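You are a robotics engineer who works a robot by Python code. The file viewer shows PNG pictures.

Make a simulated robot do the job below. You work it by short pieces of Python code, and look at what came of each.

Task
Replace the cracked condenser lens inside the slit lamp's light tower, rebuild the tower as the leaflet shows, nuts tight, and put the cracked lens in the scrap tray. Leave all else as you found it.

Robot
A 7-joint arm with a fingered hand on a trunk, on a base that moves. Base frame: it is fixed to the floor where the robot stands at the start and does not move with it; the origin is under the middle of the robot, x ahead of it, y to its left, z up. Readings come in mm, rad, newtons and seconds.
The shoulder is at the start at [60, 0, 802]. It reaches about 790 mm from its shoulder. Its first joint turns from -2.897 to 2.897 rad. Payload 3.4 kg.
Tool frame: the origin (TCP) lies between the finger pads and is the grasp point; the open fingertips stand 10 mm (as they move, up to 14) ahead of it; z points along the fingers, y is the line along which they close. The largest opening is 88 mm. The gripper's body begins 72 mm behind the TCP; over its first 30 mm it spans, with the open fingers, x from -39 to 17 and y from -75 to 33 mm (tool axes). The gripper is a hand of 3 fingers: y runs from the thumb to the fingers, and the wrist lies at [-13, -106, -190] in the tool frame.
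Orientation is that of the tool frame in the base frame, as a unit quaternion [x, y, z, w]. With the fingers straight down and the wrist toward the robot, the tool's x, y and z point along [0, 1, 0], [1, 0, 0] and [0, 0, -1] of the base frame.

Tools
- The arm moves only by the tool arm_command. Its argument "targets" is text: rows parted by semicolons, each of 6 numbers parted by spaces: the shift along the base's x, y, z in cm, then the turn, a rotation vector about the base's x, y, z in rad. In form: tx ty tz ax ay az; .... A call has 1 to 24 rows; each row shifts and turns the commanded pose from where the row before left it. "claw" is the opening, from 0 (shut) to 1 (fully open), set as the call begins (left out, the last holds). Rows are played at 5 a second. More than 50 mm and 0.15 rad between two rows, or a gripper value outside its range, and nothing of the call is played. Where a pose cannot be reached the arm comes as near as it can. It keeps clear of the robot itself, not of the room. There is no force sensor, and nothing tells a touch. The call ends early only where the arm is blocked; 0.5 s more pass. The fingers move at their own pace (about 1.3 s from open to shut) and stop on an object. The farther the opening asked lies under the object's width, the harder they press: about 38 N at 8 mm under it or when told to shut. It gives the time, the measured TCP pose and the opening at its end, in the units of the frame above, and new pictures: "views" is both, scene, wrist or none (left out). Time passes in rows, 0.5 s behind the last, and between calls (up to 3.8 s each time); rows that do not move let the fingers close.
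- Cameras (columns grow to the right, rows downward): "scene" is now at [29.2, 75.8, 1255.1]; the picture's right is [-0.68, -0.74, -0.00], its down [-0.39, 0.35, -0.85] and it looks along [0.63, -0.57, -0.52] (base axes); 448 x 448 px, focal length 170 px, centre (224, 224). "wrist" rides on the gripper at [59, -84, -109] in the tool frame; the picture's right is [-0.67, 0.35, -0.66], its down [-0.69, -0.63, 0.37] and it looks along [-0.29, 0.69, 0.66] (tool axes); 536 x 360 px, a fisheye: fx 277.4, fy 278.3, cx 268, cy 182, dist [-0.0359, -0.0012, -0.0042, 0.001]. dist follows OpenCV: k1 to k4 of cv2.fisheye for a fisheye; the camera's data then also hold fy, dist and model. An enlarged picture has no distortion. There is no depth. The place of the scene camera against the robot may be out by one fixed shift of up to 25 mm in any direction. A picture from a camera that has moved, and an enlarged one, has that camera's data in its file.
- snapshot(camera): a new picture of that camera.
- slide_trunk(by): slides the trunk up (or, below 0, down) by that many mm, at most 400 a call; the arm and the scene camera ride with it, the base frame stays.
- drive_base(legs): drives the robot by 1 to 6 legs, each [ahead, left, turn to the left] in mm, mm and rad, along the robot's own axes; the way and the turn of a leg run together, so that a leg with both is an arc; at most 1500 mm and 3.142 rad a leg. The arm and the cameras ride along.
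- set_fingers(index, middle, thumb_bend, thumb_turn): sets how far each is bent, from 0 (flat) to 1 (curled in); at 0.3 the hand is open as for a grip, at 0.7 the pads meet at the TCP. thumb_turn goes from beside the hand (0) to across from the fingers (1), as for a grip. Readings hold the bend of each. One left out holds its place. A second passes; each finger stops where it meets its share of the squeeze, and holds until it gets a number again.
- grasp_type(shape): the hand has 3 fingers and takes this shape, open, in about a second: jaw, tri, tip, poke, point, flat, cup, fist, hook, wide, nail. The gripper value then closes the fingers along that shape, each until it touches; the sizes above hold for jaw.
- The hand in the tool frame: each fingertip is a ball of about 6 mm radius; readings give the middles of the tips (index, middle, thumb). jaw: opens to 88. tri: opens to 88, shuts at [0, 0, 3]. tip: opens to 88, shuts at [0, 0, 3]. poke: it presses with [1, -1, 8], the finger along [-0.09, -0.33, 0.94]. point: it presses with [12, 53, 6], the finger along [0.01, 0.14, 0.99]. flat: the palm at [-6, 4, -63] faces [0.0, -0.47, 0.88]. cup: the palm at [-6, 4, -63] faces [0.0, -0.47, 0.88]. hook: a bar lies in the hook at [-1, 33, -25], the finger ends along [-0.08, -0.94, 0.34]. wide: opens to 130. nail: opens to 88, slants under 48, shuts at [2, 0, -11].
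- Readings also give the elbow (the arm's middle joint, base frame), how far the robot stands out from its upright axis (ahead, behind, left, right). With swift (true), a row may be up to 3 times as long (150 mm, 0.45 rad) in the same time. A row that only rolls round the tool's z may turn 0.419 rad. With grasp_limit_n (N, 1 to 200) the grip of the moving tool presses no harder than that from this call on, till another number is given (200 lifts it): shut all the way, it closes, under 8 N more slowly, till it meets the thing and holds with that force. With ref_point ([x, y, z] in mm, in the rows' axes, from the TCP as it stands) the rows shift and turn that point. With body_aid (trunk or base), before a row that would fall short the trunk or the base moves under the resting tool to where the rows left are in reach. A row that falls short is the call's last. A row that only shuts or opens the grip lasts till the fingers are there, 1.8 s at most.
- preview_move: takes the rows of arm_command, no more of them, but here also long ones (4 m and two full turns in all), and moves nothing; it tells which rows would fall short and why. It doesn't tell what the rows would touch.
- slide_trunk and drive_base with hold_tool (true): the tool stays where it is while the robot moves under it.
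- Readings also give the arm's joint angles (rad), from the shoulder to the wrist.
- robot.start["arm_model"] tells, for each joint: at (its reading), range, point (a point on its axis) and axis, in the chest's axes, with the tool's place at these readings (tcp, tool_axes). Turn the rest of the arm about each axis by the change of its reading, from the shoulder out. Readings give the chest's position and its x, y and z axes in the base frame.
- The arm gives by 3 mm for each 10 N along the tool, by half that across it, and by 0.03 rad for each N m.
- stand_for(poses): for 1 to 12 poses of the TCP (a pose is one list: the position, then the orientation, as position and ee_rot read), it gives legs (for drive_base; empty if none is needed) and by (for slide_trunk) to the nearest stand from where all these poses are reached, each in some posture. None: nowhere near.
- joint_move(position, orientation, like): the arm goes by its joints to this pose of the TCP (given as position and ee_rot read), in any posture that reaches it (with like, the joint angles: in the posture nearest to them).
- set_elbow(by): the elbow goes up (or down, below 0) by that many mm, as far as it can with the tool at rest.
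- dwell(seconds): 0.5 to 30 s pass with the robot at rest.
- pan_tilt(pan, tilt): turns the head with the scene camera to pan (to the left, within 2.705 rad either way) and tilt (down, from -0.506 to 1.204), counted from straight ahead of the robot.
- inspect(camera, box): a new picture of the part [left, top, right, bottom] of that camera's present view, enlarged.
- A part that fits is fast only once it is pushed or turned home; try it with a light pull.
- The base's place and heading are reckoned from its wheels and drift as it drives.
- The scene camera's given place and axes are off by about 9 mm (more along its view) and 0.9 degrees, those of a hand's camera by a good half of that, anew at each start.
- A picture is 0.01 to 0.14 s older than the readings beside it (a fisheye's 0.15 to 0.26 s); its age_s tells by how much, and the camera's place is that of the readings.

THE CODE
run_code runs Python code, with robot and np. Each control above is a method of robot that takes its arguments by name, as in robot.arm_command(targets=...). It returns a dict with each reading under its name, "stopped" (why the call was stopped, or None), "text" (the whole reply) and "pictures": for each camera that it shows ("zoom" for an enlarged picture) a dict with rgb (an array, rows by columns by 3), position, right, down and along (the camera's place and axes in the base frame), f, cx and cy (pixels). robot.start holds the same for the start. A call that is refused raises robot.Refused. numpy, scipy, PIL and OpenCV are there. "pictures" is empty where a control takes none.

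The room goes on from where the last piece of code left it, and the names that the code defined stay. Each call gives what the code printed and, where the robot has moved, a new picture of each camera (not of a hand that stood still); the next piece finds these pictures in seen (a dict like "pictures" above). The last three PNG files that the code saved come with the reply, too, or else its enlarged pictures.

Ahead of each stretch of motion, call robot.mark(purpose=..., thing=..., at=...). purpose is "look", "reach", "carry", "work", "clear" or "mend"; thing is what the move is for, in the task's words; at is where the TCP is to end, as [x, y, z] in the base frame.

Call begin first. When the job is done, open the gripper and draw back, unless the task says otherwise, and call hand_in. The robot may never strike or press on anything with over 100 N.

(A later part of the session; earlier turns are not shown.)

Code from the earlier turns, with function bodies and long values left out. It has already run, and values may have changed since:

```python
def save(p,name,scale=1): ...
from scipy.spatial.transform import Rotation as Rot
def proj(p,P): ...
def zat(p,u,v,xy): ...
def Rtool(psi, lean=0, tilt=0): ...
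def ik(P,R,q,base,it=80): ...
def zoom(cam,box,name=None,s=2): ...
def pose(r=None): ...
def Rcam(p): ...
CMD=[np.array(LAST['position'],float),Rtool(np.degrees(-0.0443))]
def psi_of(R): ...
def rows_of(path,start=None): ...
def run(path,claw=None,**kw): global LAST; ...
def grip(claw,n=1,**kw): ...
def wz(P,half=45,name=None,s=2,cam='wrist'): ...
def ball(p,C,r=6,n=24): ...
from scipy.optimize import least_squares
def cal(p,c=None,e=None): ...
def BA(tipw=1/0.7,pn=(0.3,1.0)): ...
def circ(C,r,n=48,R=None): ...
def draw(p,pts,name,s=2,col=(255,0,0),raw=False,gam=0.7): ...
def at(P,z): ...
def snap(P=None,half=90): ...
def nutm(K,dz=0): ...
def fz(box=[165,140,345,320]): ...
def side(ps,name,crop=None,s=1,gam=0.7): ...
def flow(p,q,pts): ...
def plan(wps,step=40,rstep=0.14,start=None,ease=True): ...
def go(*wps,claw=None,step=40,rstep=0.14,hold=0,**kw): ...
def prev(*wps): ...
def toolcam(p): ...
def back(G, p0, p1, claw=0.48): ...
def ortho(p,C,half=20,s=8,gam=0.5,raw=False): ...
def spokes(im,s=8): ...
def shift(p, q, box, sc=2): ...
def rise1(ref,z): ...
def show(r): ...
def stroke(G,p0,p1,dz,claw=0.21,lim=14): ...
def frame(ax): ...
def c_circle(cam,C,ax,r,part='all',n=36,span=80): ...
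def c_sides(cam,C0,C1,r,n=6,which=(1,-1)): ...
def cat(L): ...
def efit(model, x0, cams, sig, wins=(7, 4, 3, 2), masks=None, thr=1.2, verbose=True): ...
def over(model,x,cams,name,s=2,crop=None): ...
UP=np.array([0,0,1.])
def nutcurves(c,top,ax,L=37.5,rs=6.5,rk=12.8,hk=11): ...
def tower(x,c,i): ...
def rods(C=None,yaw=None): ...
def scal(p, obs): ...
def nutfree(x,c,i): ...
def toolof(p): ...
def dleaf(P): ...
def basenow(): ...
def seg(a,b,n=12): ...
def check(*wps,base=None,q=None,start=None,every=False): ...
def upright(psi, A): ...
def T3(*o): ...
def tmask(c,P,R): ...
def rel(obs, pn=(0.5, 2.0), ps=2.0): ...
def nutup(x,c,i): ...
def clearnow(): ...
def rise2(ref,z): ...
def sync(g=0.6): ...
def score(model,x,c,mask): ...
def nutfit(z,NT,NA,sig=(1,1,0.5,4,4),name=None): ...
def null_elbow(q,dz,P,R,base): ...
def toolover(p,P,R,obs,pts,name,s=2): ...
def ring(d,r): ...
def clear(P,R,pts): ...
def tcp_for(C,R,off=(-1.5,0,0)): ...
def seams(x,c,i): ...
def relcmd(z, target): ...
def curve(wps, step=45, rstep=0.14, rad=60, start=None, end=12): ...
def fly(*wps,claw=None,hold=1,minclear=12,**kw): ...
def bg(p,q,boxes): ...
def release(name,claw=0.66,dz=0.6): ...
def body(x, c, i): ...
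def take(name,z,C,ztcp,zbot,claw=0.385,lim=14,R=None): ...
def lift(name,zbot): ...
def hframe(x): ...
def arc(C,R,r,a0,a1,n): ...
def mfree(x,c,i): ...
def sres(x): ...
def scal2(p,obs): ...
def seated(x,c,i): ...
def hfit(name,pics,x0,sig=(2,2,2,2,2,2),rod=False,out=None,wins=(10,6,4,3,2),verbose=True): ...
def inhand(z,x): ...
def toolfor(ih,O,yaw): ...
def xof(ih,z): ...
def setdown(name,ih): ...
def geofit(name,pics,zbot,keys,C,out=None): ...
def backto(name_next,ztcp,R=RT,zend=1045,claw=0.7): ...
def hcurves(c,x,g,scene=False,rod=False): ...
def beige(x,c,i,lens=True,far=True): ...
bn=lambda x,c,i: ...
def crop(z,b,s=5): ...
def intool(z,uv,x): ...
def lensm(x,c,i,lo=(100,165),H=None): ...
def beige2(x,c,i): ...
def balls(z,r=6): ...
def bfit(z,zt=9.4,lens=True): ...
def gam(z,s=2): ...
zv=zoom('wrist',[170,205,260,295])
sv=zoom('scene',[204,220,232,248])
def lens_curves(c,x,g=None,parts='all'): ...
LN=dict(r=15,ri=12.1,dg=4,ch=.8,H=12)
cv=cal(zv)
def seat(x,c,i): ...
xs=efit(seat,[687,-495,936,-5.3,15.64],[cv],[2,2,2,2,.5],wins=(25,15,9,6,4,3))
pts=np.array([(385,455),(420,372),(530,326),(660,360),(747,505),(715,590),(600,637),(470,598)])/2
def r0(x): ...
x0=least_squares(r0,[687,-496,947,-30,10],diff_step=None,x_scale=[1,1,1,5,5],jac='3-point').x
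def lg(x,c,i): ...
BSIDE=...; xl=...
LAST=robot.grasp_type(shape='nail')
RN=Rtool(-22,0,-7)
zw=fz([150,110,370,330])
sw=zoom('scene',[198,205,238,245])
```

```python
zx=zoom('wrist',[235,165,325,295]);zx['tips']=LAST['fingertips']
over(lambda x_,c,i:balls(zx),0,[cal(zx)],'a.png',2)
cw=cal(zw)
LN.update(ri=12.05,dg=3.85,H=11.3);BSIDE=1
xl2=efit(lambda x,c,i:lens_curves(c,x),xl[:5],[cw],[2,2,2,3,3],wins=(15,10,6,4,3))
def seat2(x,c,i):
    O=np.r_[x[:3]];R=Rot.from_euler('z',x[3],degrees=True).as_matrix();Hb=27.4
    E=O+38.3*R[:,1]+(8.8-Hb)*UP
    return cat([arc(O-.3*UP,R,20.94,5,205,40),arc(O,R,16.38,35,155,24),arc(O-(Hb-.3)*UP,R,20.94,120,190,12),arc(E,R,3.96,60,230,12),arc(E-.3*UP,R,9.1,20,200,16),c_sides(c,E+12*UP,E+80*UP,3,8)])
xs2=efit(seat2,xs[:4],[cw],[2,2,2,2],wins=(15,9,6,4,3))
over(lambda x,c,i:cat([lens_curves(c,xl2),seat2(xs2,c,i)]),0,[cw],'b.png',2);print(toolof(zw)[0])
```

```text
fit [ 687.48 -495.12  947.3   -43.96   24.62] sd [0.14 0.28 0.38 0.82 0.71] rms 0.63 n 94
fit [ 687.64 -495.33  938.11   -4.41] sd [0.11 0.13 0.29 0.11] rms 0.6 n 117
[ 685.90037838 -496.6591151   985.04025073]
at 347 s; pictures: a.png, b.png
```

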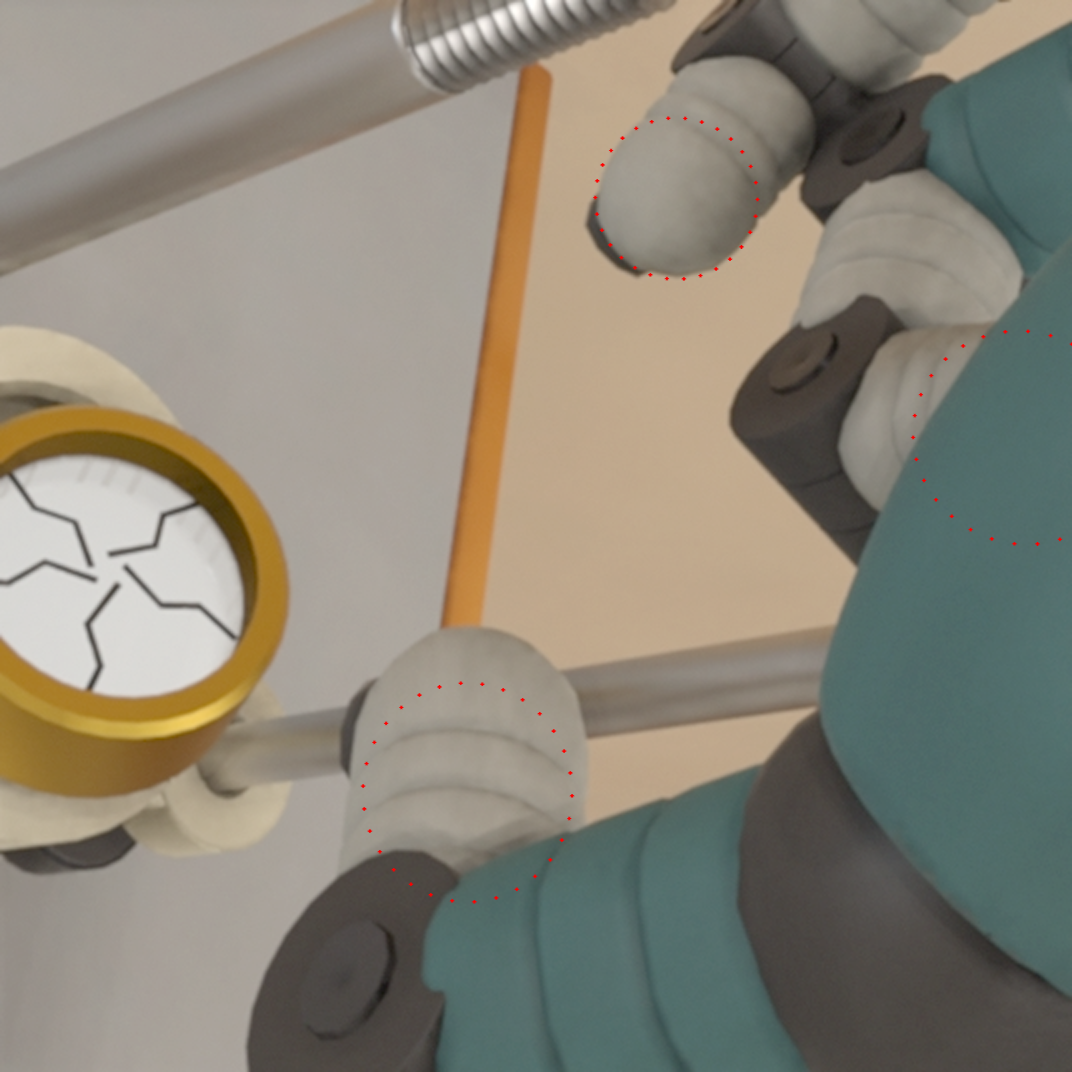

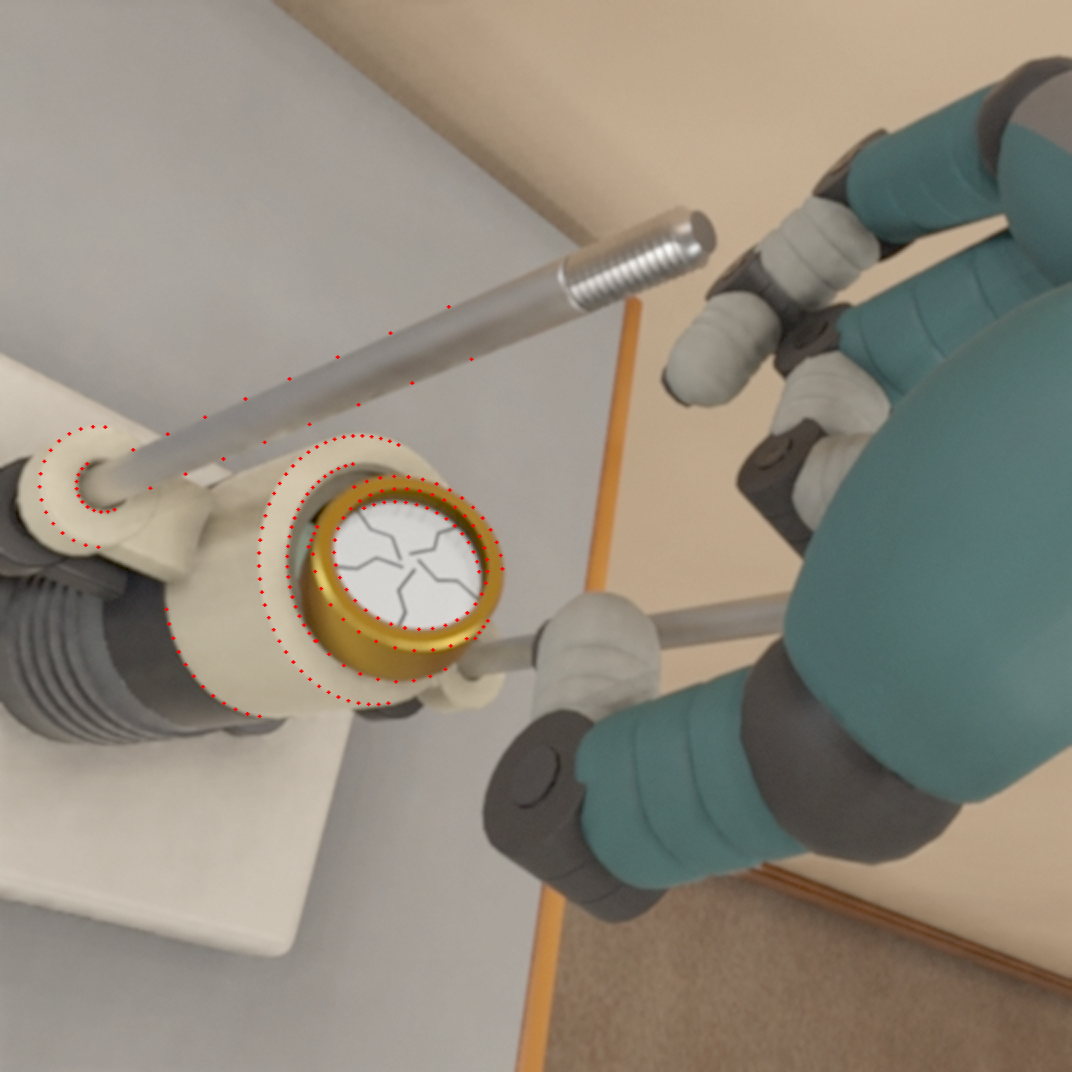

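```python
print('thumb ball',intool(zx,(466,742),-0.3).round(1),'index',intool(zx,(677,196),0.8).round(1),'thumb nail tip',intool(zx,(372,682),3.3).round(1),intool(zx,(341,745),3.3).round(1),'index nail',intool(zx,(588,222),4.3).round(1),intool(zx,(637,274),-2.7).round(1))
RN=Rtool(-26,0,-7)
def pinchpt(xl,xs,h=6.5,d=-1.0):
    O,R=hframe(np.r_[xl[:5],0]);a=R[:,2];t=(O[2]-xs[2]-h)/a[2];u=np.r_[a[:2],0]/np.hypot(*a[:2]);return O-t*a+d*u
C=pinchpt(xl2,xs2);GN=relcmd(zw,tcp_for(C,RN,off=(0.2,1.0,-10.8)));print(C,GN)
check((GN+[0,0,14],RN),(GN,RN))
go((GN+[0,0,14],RN),step=12,rstep=0.04,hold=1);print(LAST['fingertips'],clearnow())
zy=fz([150,110,370,330]);cy=cal(zy)
xl3=efit(lambda x,c,i:lens_curves(c,x),xl2[:5],[cy],[2,2,2,2,2],wins=(15,10,6,4,3))
xs3=efit(seat2,xs2[:4],[cy],[2,2,2,2],wins=(15,9,6,4,3))
over(lambda x,c,i:cat([lens_curves(c,xl3),seat2(xs3,c,i)]),0,[cy],'a.png',2);print(toolof(zy)[0])
sw=zoom('scene',[198,205,238,245]);save(gam(sw),'b.png')
```

```text
thumb ball [ -0.3 -22.2  -9.8] index [  0.8  26.1 -10.2] thumb nail tip [  3.3 -18.8  -3. ] [  3.3 -23.5  -2.7] index nail [ 4.3 21.8 -5.8] [-2.7 24.  -3.7]
[ 686.26882826 -497.29081491  944.61131513] [ 685.30565587 -498.55473033  933.87593983]
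{'upper': 236, 'fore': 11, 'wrist': 15, 'cam': 52, 'palm': 60, 'fing': 93, '-err': 0, 'q6': 16, 'q4': 192} end q [ 0.14  0.45 -0.2   1.93 -0.57  0.16  0.62] elbow [ 375. -343. 1322.]
t 348.0 pos [ 685.5 -497.1  946.2] psi -26.1 err [ 0.2  1.5 -1.7] [ 0.04 -0.22 -0.11] w 39.9 q [ 0.15  0.42 -0.17  1.93 -0.54  0.19  0.58] elb [367.0, -342.1, 1326.6] chest z 1102.3  
[[0.9, 26.1, -10.9], [-7.2, -2.9, -40.5], [-0.5, -25.8, -11.5]] {'upper': np.float64(241.1122289772373), 'fore': np.float64(19.95546967317572), 'wrist': np.float64(21.85955667308933), 'cam': np.float64(60.41109143302302), 'palm': np.float64(63.45307575428346), 'fing': np.float64(103.1057415969224)}
fit [ 687.7  -494.44  942.58  -44.4    24.92] sd [0.15 0.32 0.31 0.65 0.65] rms 0.68 n 90
fit [ 686.87 -490.18  943.5    -0.03] sd [0.1  0.14 0.21 0.13] rms 1.26 n 98
[ 684.3916903  -495.49724265  944.437135  ]
at 348 s; pictures: scene, wrist, a.png, b.png
```

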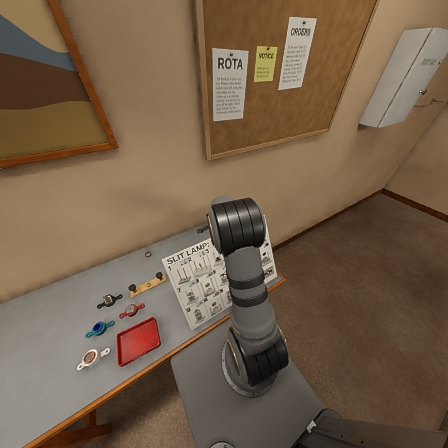

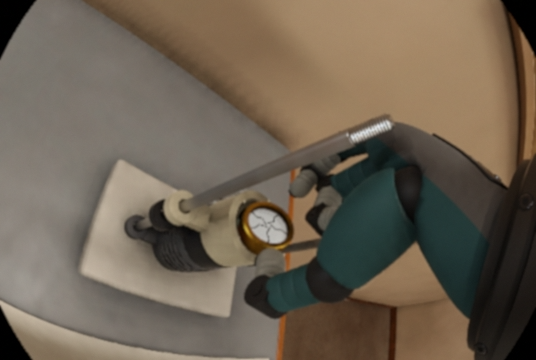

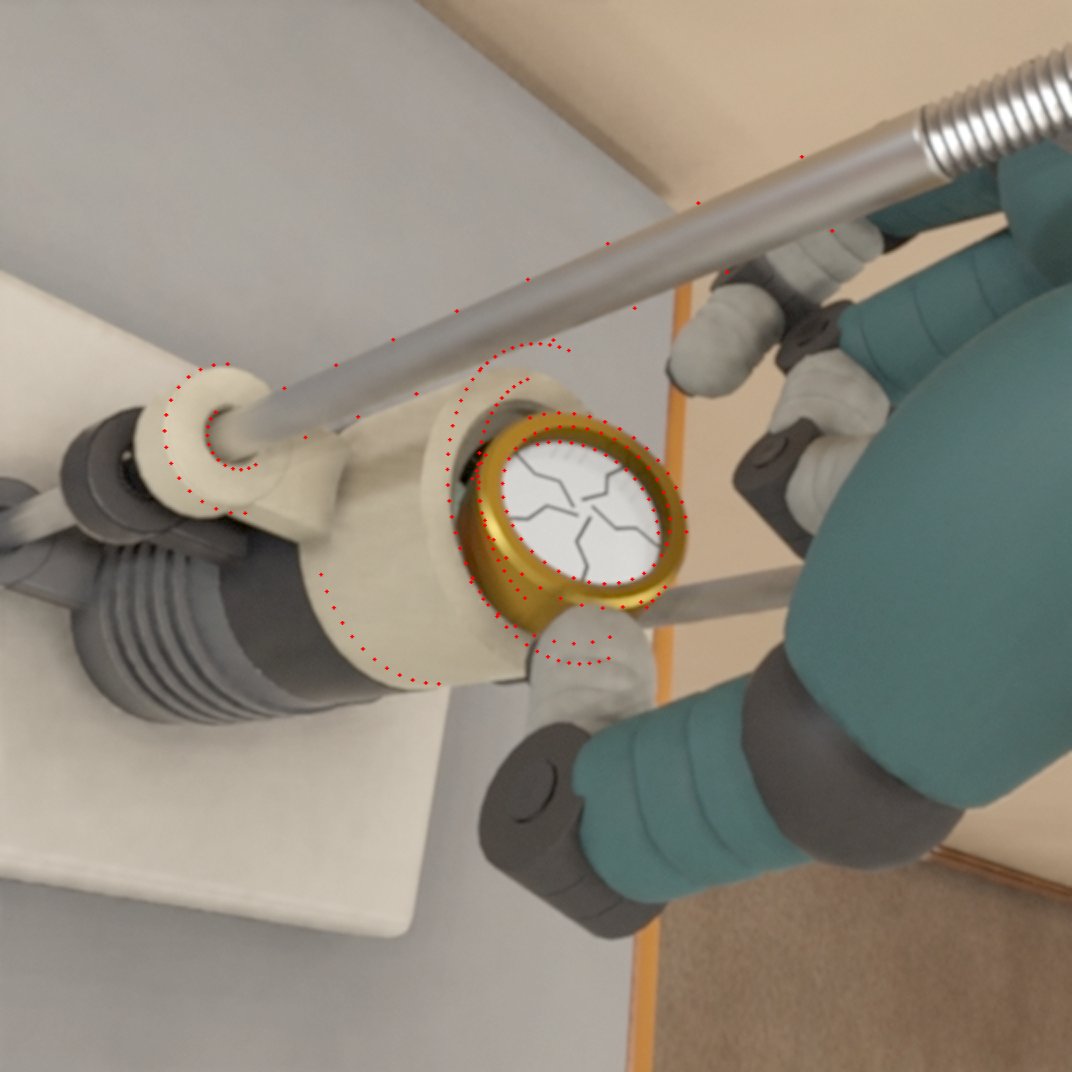

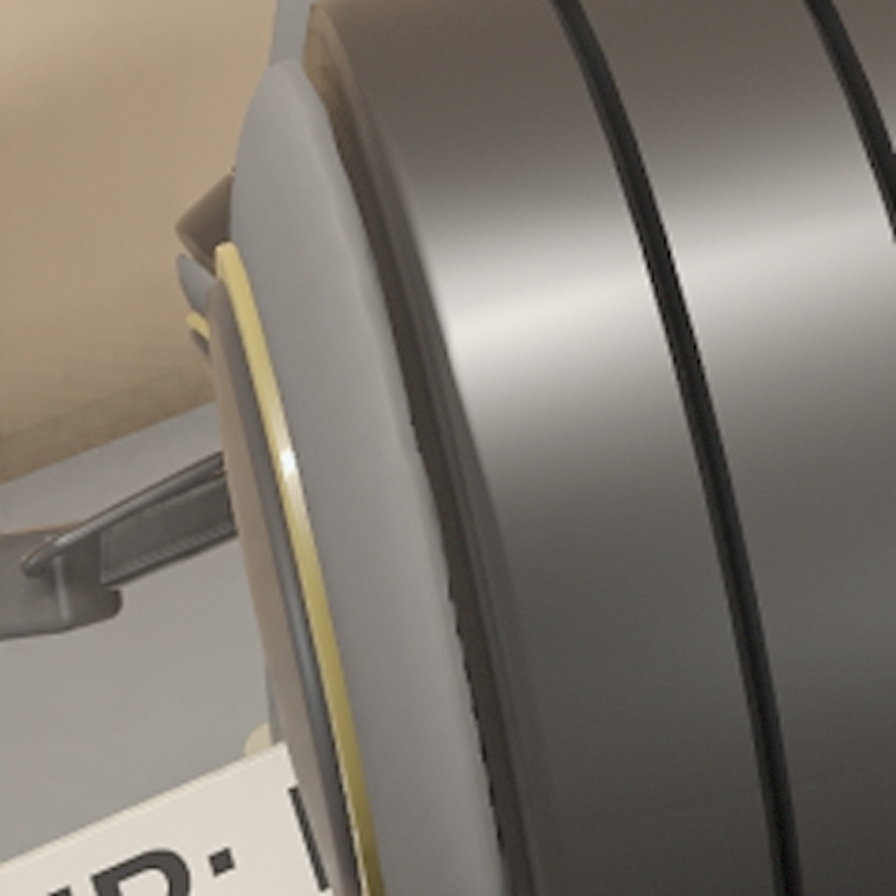

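```python
xs3=efit(seat2,np.r_[xs2[:3]+xl3[:3]-xl2[:3],xs2[3]],[cy],[1,1,1,2],wins=(9,6,4,3))
over(lambda x,c,i:cat([lens_curves(c,xl3),seat2(xs3,c,i)]),0,[cy],'a.png',2)
C=pinchpt(xl3,xs3,h=6.6);GN=relcmd(zy,tcp_for(C,RN,off=(0.2,1.8,-10.3)));print(C,GN,CMD[0])
P,R=toolof(zy);print('left rod tip in tool',R.T@(np.r_[xs3[:2]+38.3*np.array([.08,1]),xs3[2]+92]-P),'right',R.T@(np.r_[xs3[:2]-38.3*np.array([.08,1]),xs3[2]+92]-P))
check((GN,RN))
```

```text
fit [ 687.86 -494.54  933.4    -4.54] sd [0.09 0.12 0.19 0.1 ] rms 0.62 n 114
[ 686.50433444 -496.56825946  939.99777917] [ 685.16318277 -500.14331302  933.23773251] [ 685.30565587 -498.55473033  947.87593983]
left rod tip in tool [ 28.21859617 -11.05925344 -84.9705666 ] right [-42.78419399  17.03513668 -76.34378172]
{'upper': 236, 'fore': 11, 'wrist': 15, 'cam': 66, 'palm': 68, 'fing': 110, '-err': 0, 'q6': 16, 'q4': 193} end q [ 0.14  0.45 -0.2   1.93 -0.55  0.16  0.6 ] elbow [ 376. -343. 1322.]
at 348 s; pictures: a.png
```

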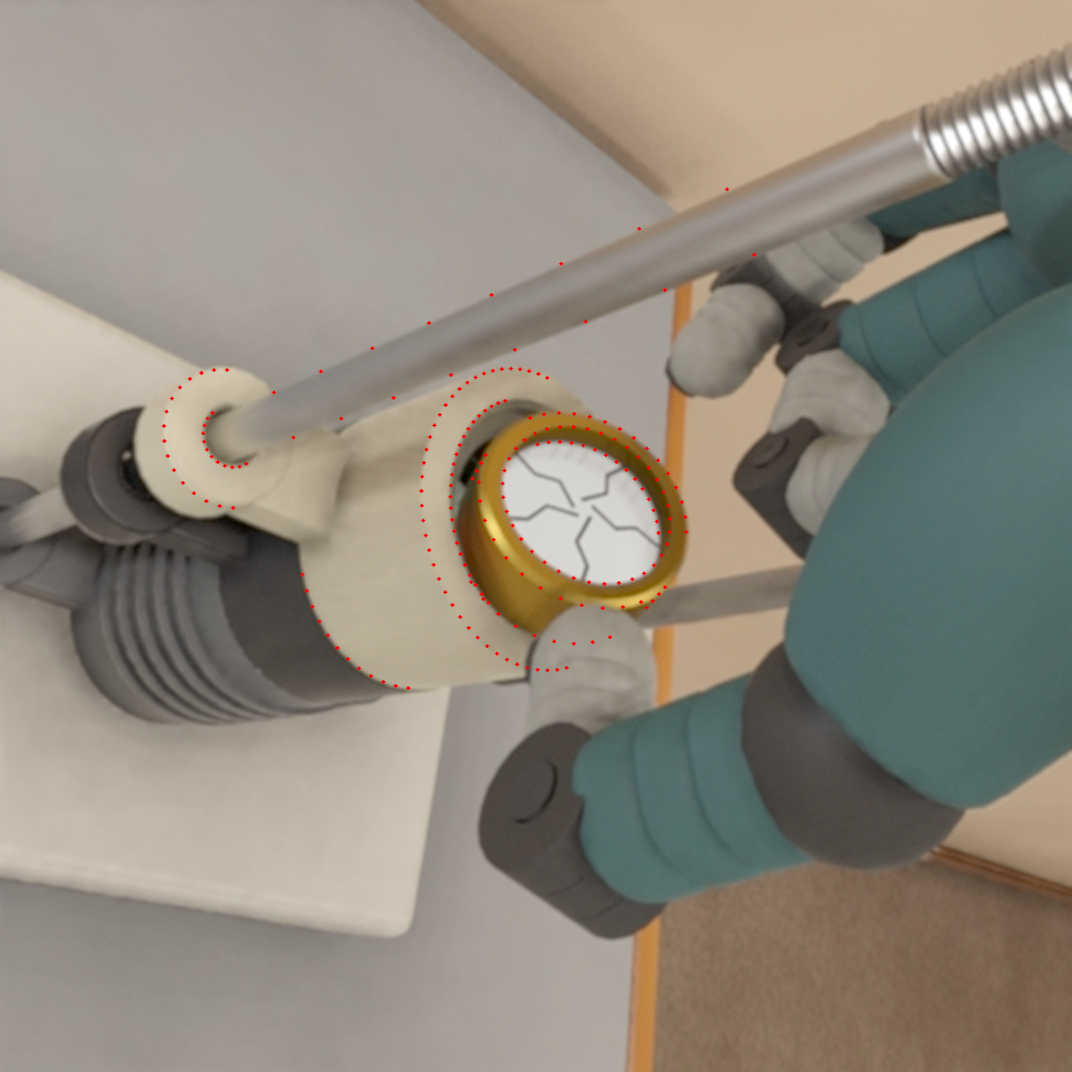

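```python
go((GN+[0,0,10],RN),(GN,RN,4),claw=0.415,hold=1);print(LAST['fingertips'],clearnow())
zA=fz([190,150,350,310]);cA=cal(zA);P,R=toolof(zA);d=P-GN-(toolof(zy)[0]-zy['cmd'][0])
xl4=efit(lambda x,c,i:lens_curves(c,x,parts='top'),xl3[:5]+np.r_[d,0,0],[cA],[2,2,2,2,2],wins=(15,10,6,4,3))
xs4=efit(seat2,np.r_[xs3[:3]+xl4[:3]-xl3[:3],xs3[3]],[cA],[1,1,1,2],wins=(9,6,4,3))
over(lambda x,c,i:cat([lens_curves(c,xl4),seat2(xs4,c,i)]),0,[cA],'a.png',2)
print('pinch point in tool',R.T@(pinchpt(xl4,xs4,h=6.6)-P))
```

```text
t 349.3 pos [ 682.7 -501.   932.7] psi -26.0 err [-2.5 -0.9 -0.5] [ 0.11 -0.31 -0.01] w 37.1 q [ 0.13  0.46 -0.21  1.93 -0.55  0.15  0.6 ] elb [375.8, -344.1, 1321.1] chest z 1102.3  
[[0.9, 24.0, -10.9], [-7.5, -2.8, -39.2], [-0.2, -25.1, -11.1]] {'upper': np.float64(234.9760243165225), 'fore': np.float64(9.383204190640505), 'wrist': np.float64(13.56500377353342), 'cam': np.float64(63.962842305522116), 'palm': np.float64(65.84330923033875), 'fing': np.float64(107.57722298372511)}
fit [ 686.28 -495.1   945.08  -43.88   26.43] sd [0.12 0.24 0.21 0.39 0.42] rms 0.54 n 81
fit [ 686.89 -496.09  934.98   -4.25] sd [0.07 0.09 0.12 0.07] rms 0.69 n 103
pinch point in tool [  2.36923115   0.64872288 -10.21701729]
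at 349 s; pictures: scene, wrist, a.png
```

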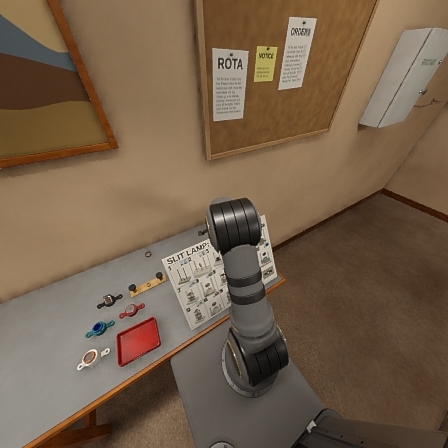

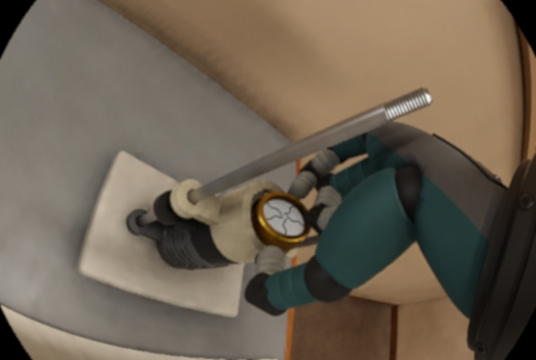

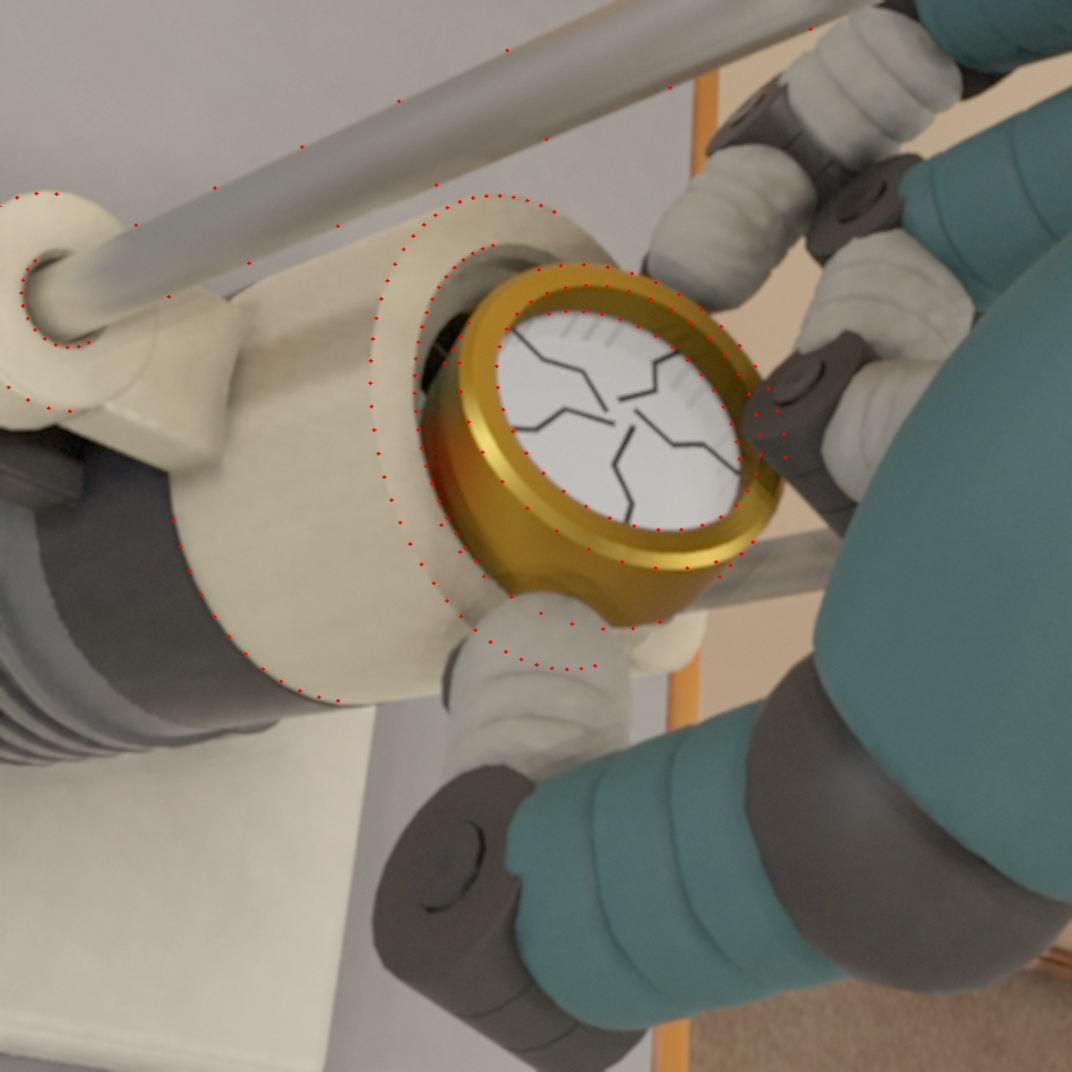

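```python
GN2=GN+1.7*np.r_[RN[:2,0],0]
go((GN2,RN),hold=1)
grip(0.2,n=3,grasp_limit_n=6);print(LAST['fingertips'])
zB=fz([190,150,350,310]);cB=cal(zB);P,R=toolof(zB)
xl5=efit(lambda x,c,i:lens_curves(c,x,parts='top'),xl4[:5]+np.r_[P-toolof(zA)[0]-(GN2-GN),0,0],[cB],[2,2,2,5,5],wins=(15,10,6,4,3))
over(lambda x,c,i:lens_curves(c,xl5),0,[cB],'a.png',2)
def lensrel(z,x):
    P,R=toolof(z);O,Rl=hframe(np.r_[x[:5],0]);a=Rl[:,2];print('lens top in tool',(R.T@(O-P)).round(1),'axis',(R.T@a).round(2))
    for t in (np.array(z['tips'][0]),np.array(z['tips'][2])+[0,3.4,1.3]):
        q=P+R@t-O;s=q@a;print('  ball s %.1f radial %.1f'%(s,np.linalg.norm(q-s*a)),(R.T@(q-s*a)).round(1))
lensrel(zB,xl5)
```

```text
t 350.0 pos [ 683.8 -499.3  932.5] psi -26.0 err [-2.1 -0.7 -0.7] [ 0.11 -0.31 -0.01] w 37.1 q [ 0.12  0.46 -0.21  1.93 -0.55  0.15  0.61] elb [372.5, -338.6, 1320.6] chest z 1102.3  
t 351.4 pos [ 683.7 -499.3  932.3] psi -26.1 err [-2.2 -0.7 -0.9] [ 0.1  -0.31 -0.11] w 25.6 q [ 0.12  0.46 -0.21  1.93 -0.55  0.15  0.61] elb [372.5, -338.6, 1320.6] chest z 1102.3  
[[2.0, 17.6, -10.8], [-7.0, -2.9, -44.9], [1.1, -20.7, -11.1]]
fit [ 688.46 -494.88  944.09  -43.4    29.45] sd [0.15 0.3  0.26 0.58 0.54] rms 1.15 n 70
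lens top in tool [  3.5   1.9 -13. ] axis [ 0.39  0.07 -0.92]
  ball s -1.4 radial 15.9 [-0.9 15.8  0.9]
  ball s -5.2 radial 18.9 [ -0.4 -18.8  -1.6]
at 351 s; pictures: scene, wrist, a.png
```

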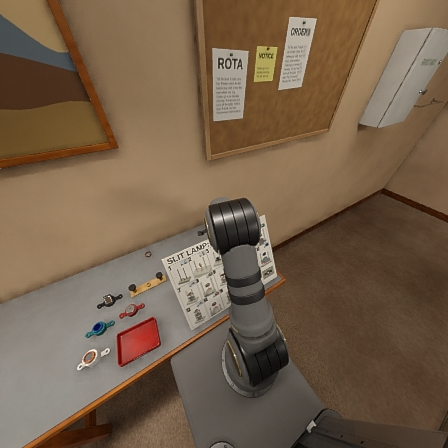

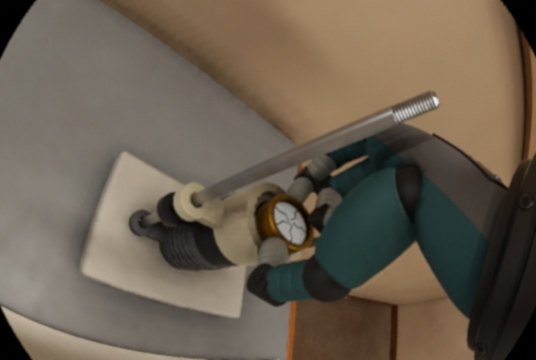

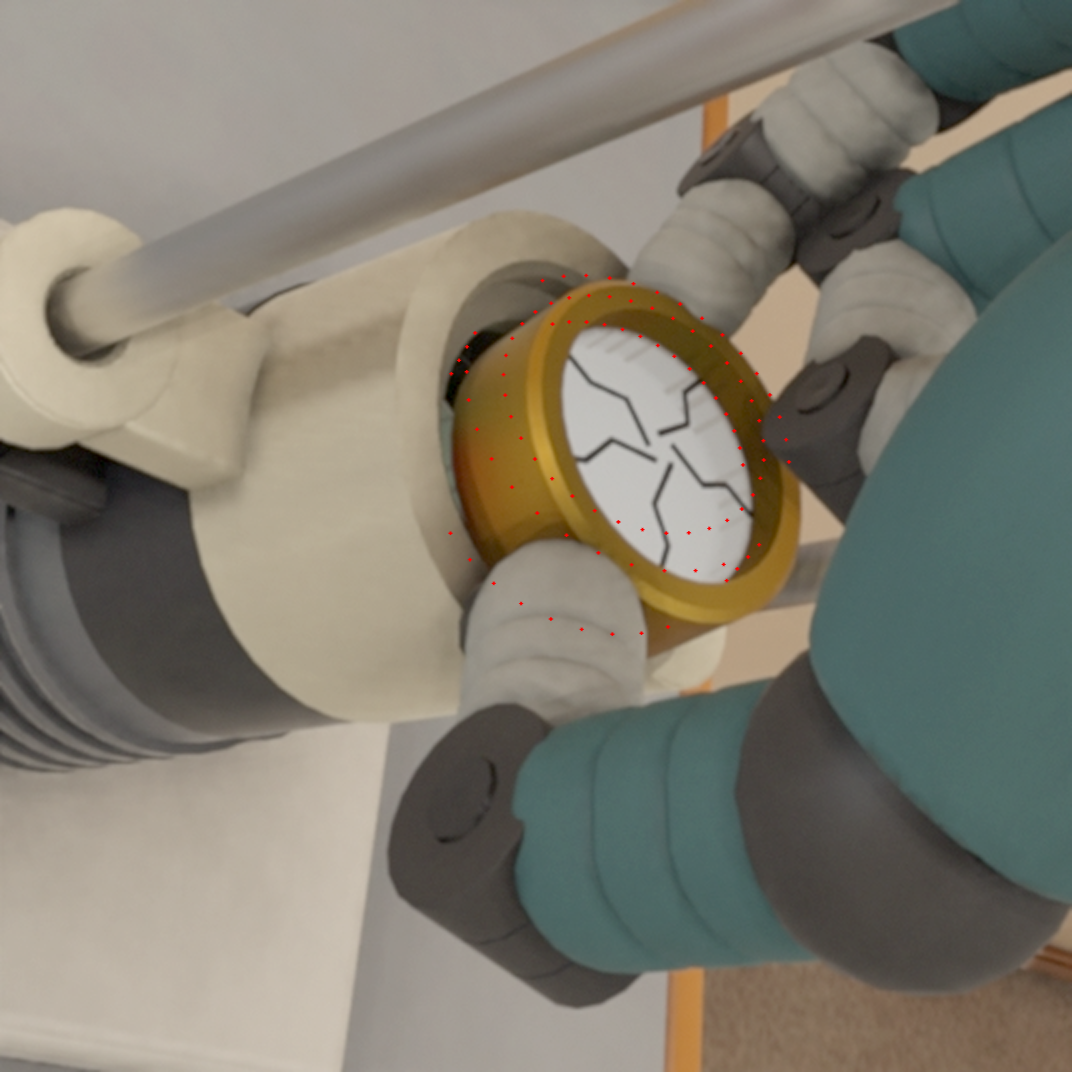

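```python
def lensinit(z,pts,guess):
    c=cal(z);pts=np.array(pts)/2
    def r0(x):
        O,R=hframe(np.r_[x,0]);uv=proj(c,c_circle(c,O,R[:,2],12.05,'all',1440)[0])
        return np.r_[[np.linalg.norm(uv-p,axis=1).min() for p in pts],(x-guess)*[.3,.3,.3,.02,.02]]
    return least_squares(r0,guess,x_scale=[1,1,1,5,5],jac='3-point').x
x0=lensinit(zB,[(562,395),(580,330),(630,309),(700,345),(762,430),(775,520),(710,583),(620,535),(580,465)],np.r_[xl5[:3],-25,20])
xl5=efit(lambda x,c,i:lens_curves(c,x,parts='top'),x0,[cB],[2,2,2,5,5],wins=(10,6,4,3))
over(lambda x,c,i:lens_curves(c,xl5),0,[cB],'a.png',2);lensrel(zB,xl5)
```

```text
fit [ 685.05 -495.76  947.76  -17.51   14.17] sd [0.1  0.22 0.18 0.33 0.34] rms 0.55 n 82
lens top in tool [  0.8  -0.8 -16.3] axis [ 0.1   0.05 -0.99]
  ball s -4.4 radial 18.7 [ 1.7 18.6  1.1]
  ball s -7.3 radial 16.2 [  1.1 -16.1  -0.7]
at 351 s; pictures: a.png
```

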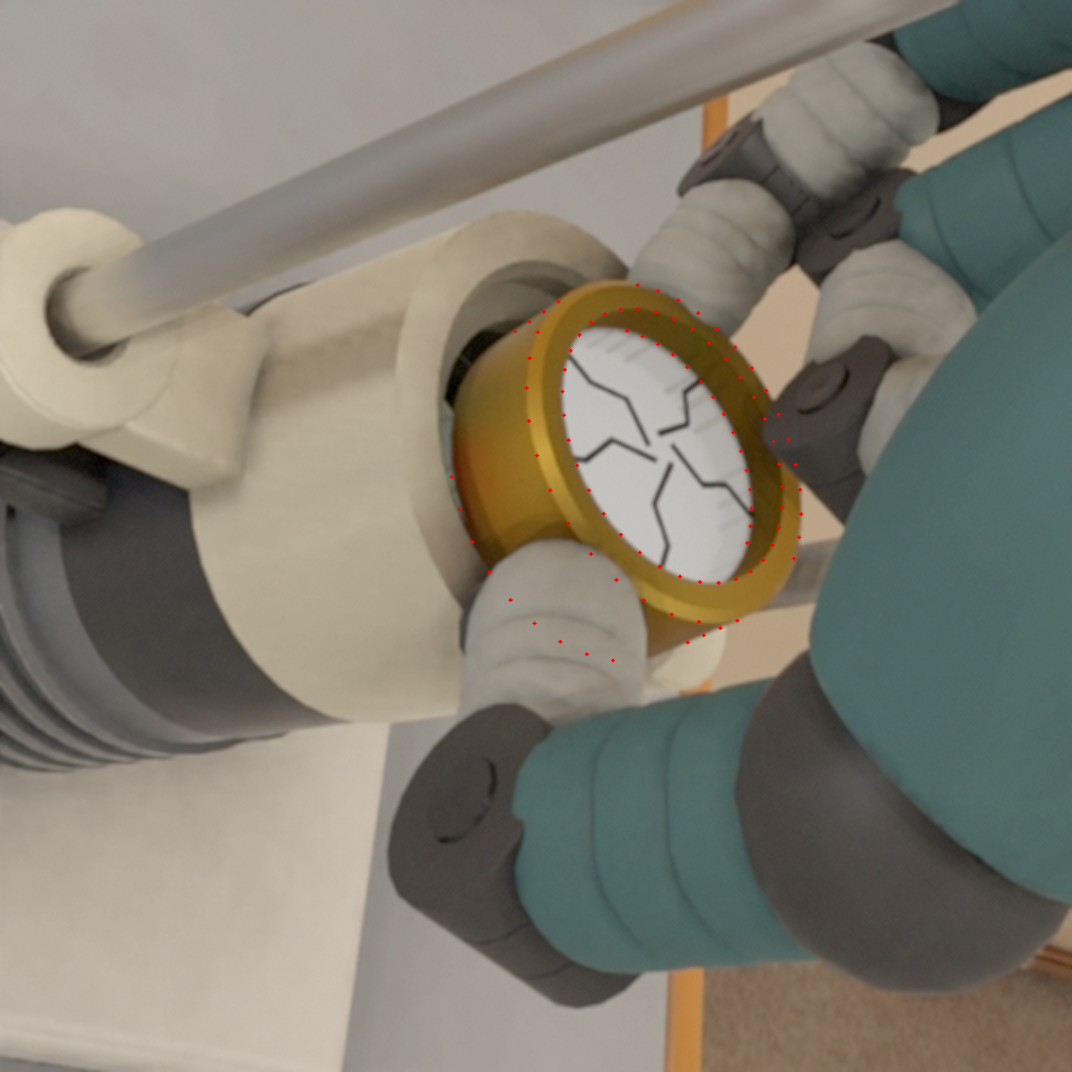

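```python
robot.mark(purpose='carry',thing='cracked lens',at=[500,-48,835])
go((GN2+[0,0,14],RN,5),hold=1);print(LAST['fingertips'])
def lensfit(z,zprev,xprev,out=None,parts='top'):
    P0,R0=toolof(zprev);P,R=toolof(z);O,Rl=hframe(np.r_[xprev[:5],0]);O=P+R@R0.T@(O-P0);a=R@R0.T@Rl[:,2];v=np.cross(UP,a);v*=np.arcsin(np.linalg.norm(v))/max(np.linalg.norm(v),1e-9)
    x=efit(lambda x,c,i:lens_curves(c,x,parts=parts),np.r_[O,100*v[:2]],[cal(z)],[2,2,2,5,5],wins=(18,12,8,5,3))
    if out: over(lambda x_,c,i:lens_curves(c,x),0,[cal(z)],out,2)
    return x
zC=fz([190,150,350,310]);xl6=lensfit(zC,zB,xl5,'a.png');lensrel(zC,xl6)
```

```text
t 352.7 pos [ 684.9 -498.1  946.7] psi -26.1 err [-1.   0.5 -0.5] [ 0.1  -0.31 -0.11] w 24.1 q [ 0.16  0.42 -0.17  1.92 -0.54  0.19  0.58] elb [370.7, -341.7, 1326.3] chest z 1102.3  
[[2.0, 17.6, -10.8], [-7.9, -1.8, -48.6], [1.1, -20.7, -11.1]]
fit [ 684.55 -494.92  962.41  -18.21   13.03] sd [0.1  0.22 0.18 0.33 0.34] rms 0.51 n 84
lens top in tool [  0.6  -0.8 -15.6] axis [ 0.1   0.04 -0.99]
  ball s -3.9 radial 18.7 [ 1.7 18.6  0.9]
  ball s -6.3 radial 16.3 [  1.1 -16.3  -0.5]
at 353 s; pictures: scene, wrist, a.png
```

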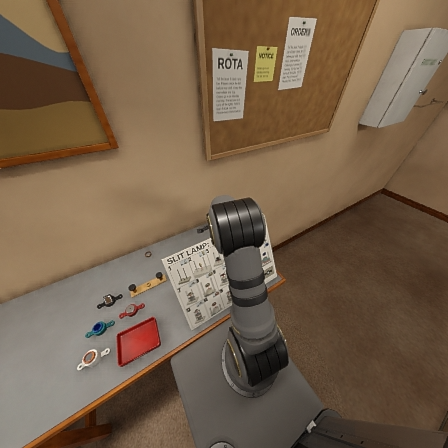

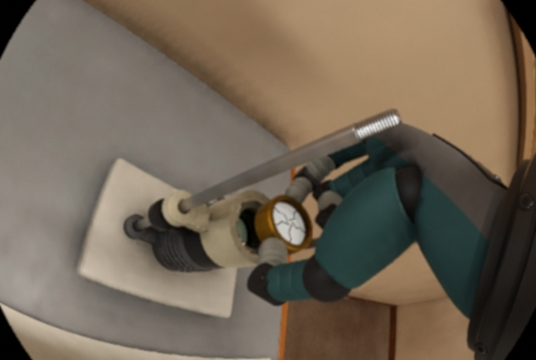

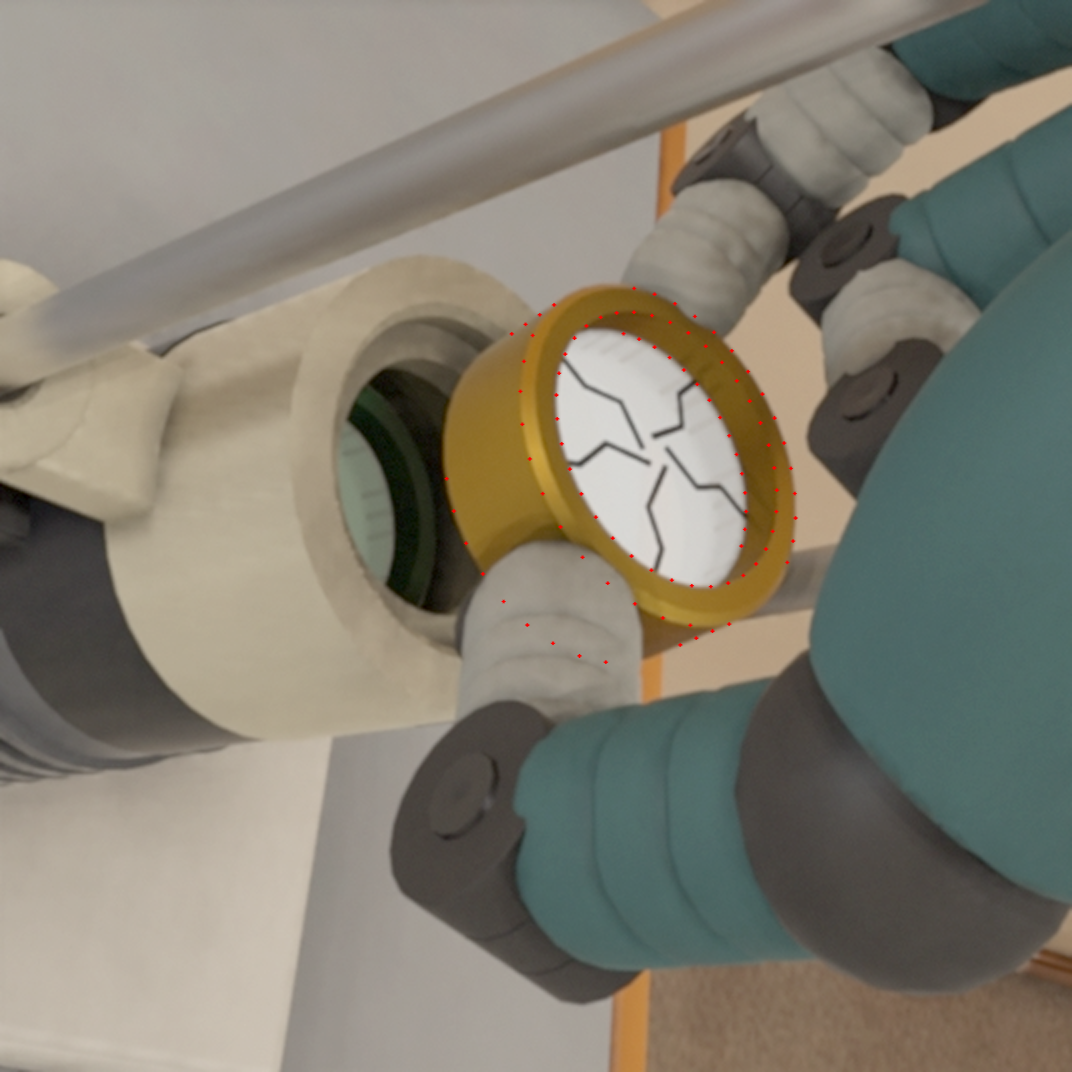

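```python
LAST=robot.dwell(seconds=2.5);print(LAST['fingertips'],LAST['gripper_width'])
zD=fz([190,150,350,310]);xl7=lensfit(zD,zC,xl6);lensrel(zD,xl7)
save(np.hstack([crop(z,(190,100,450,380),3) for z in (zC,zD)]),'a.png')
```

```text
[[2.0, 17.6, -10.8], [-7.9, -1.8, -48.6], [1.1, -20.7, -11.1]] 24.1
fit [ 684.66 -494.78  962.53  -18.15   12.97] sd [0.1  0.21 0.17 0.33 0.34] rms 0.52 n 85
lens top in tool [  0.7  -0.8 -15.6] axis [ 0.1   0.04 -0.99]
  ball s -3.9 radial 18.7 [ 1.7 18.6  0.9]
  ball s -6.3 radial 16.3 [  1.1 -16.2  -0.5]
at 355 s; pictures: scene, wrist, a.png
```

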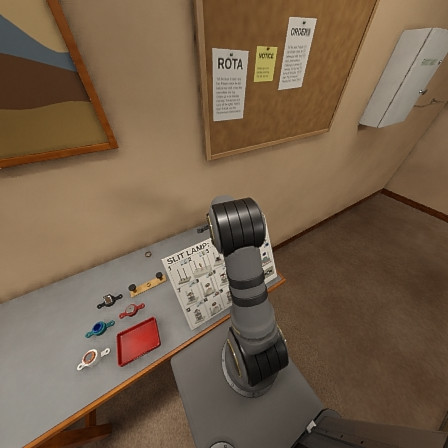

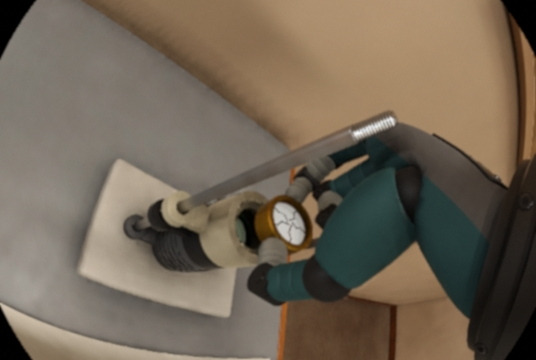

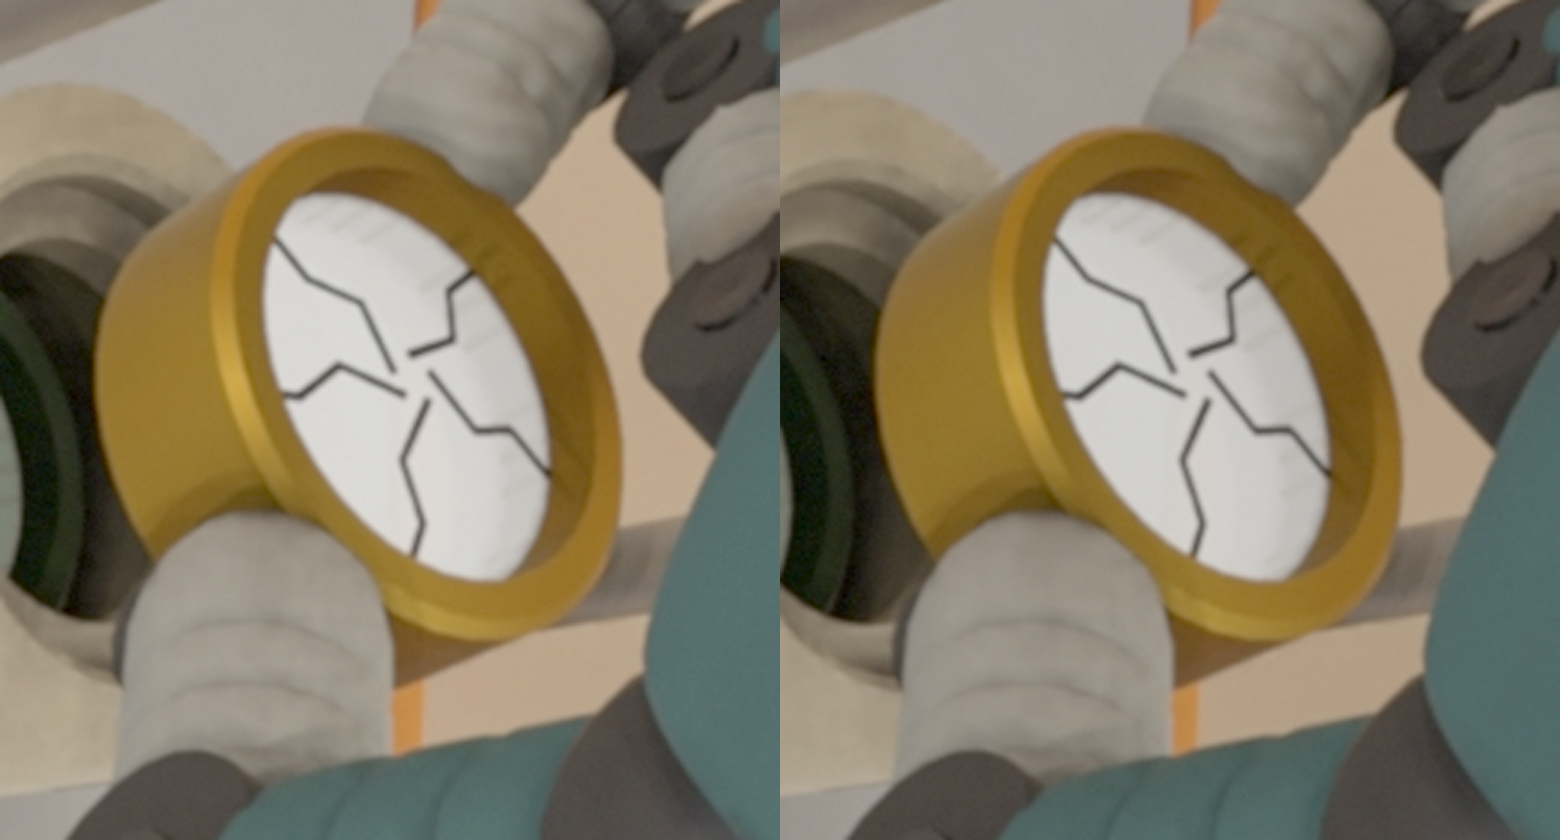

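```python
go((GN2+[0,0,70],RN),(at([687,-496,0],1050),Rtool(-15,0,-3)),step=14,rstep=0.05,hold=1);print(LAST['fingertips'])
zE=fz([190,150,350,310]);xl8=lensfit(zE,zD,xl7,'a.png');lensrel(zE,xl8)
zE2=fz([110,180,290,360]);save(gam(zE2),'b.png')
st=zoom('scene',[60,275,180,395]);save(gam(st),'c.png')
```

```text
t 357.7 pos [ 684.3 -495.9 1047.7] psi -15.0 err [-2.7  0.1 -2.3] [ 0.12 -0.17 -0.04] w 24.0 q [ 0.61  0.23  0.25  1.82  0.02  0.45 -0.2 ] elb [310.1, -361.2, 1347.8] chest z 1102.3  
[[1.7, 17.9, -9.6], [-7.9, -1.8, -48.6], [1.1, -20.7, -11.1]]
fit [ 684.08 -495.06 1062.54  -12.97    6.52] sd [0.14 0.18 0.18 0.33 0.34] rms 0.49 n 85
lens top in tool [  0.4  -0.9 -15.5] axis [ 0.09  0.03 -1.  ]
  ball s -5.2 radial 19.1 [ 1.8 19.   0.8]
  ball s -6.2 radial 16.2 [  1.3 -16.2  -0.4]
at 358 s; pictures: scene, wrist, a.png, b.png, c.png
```

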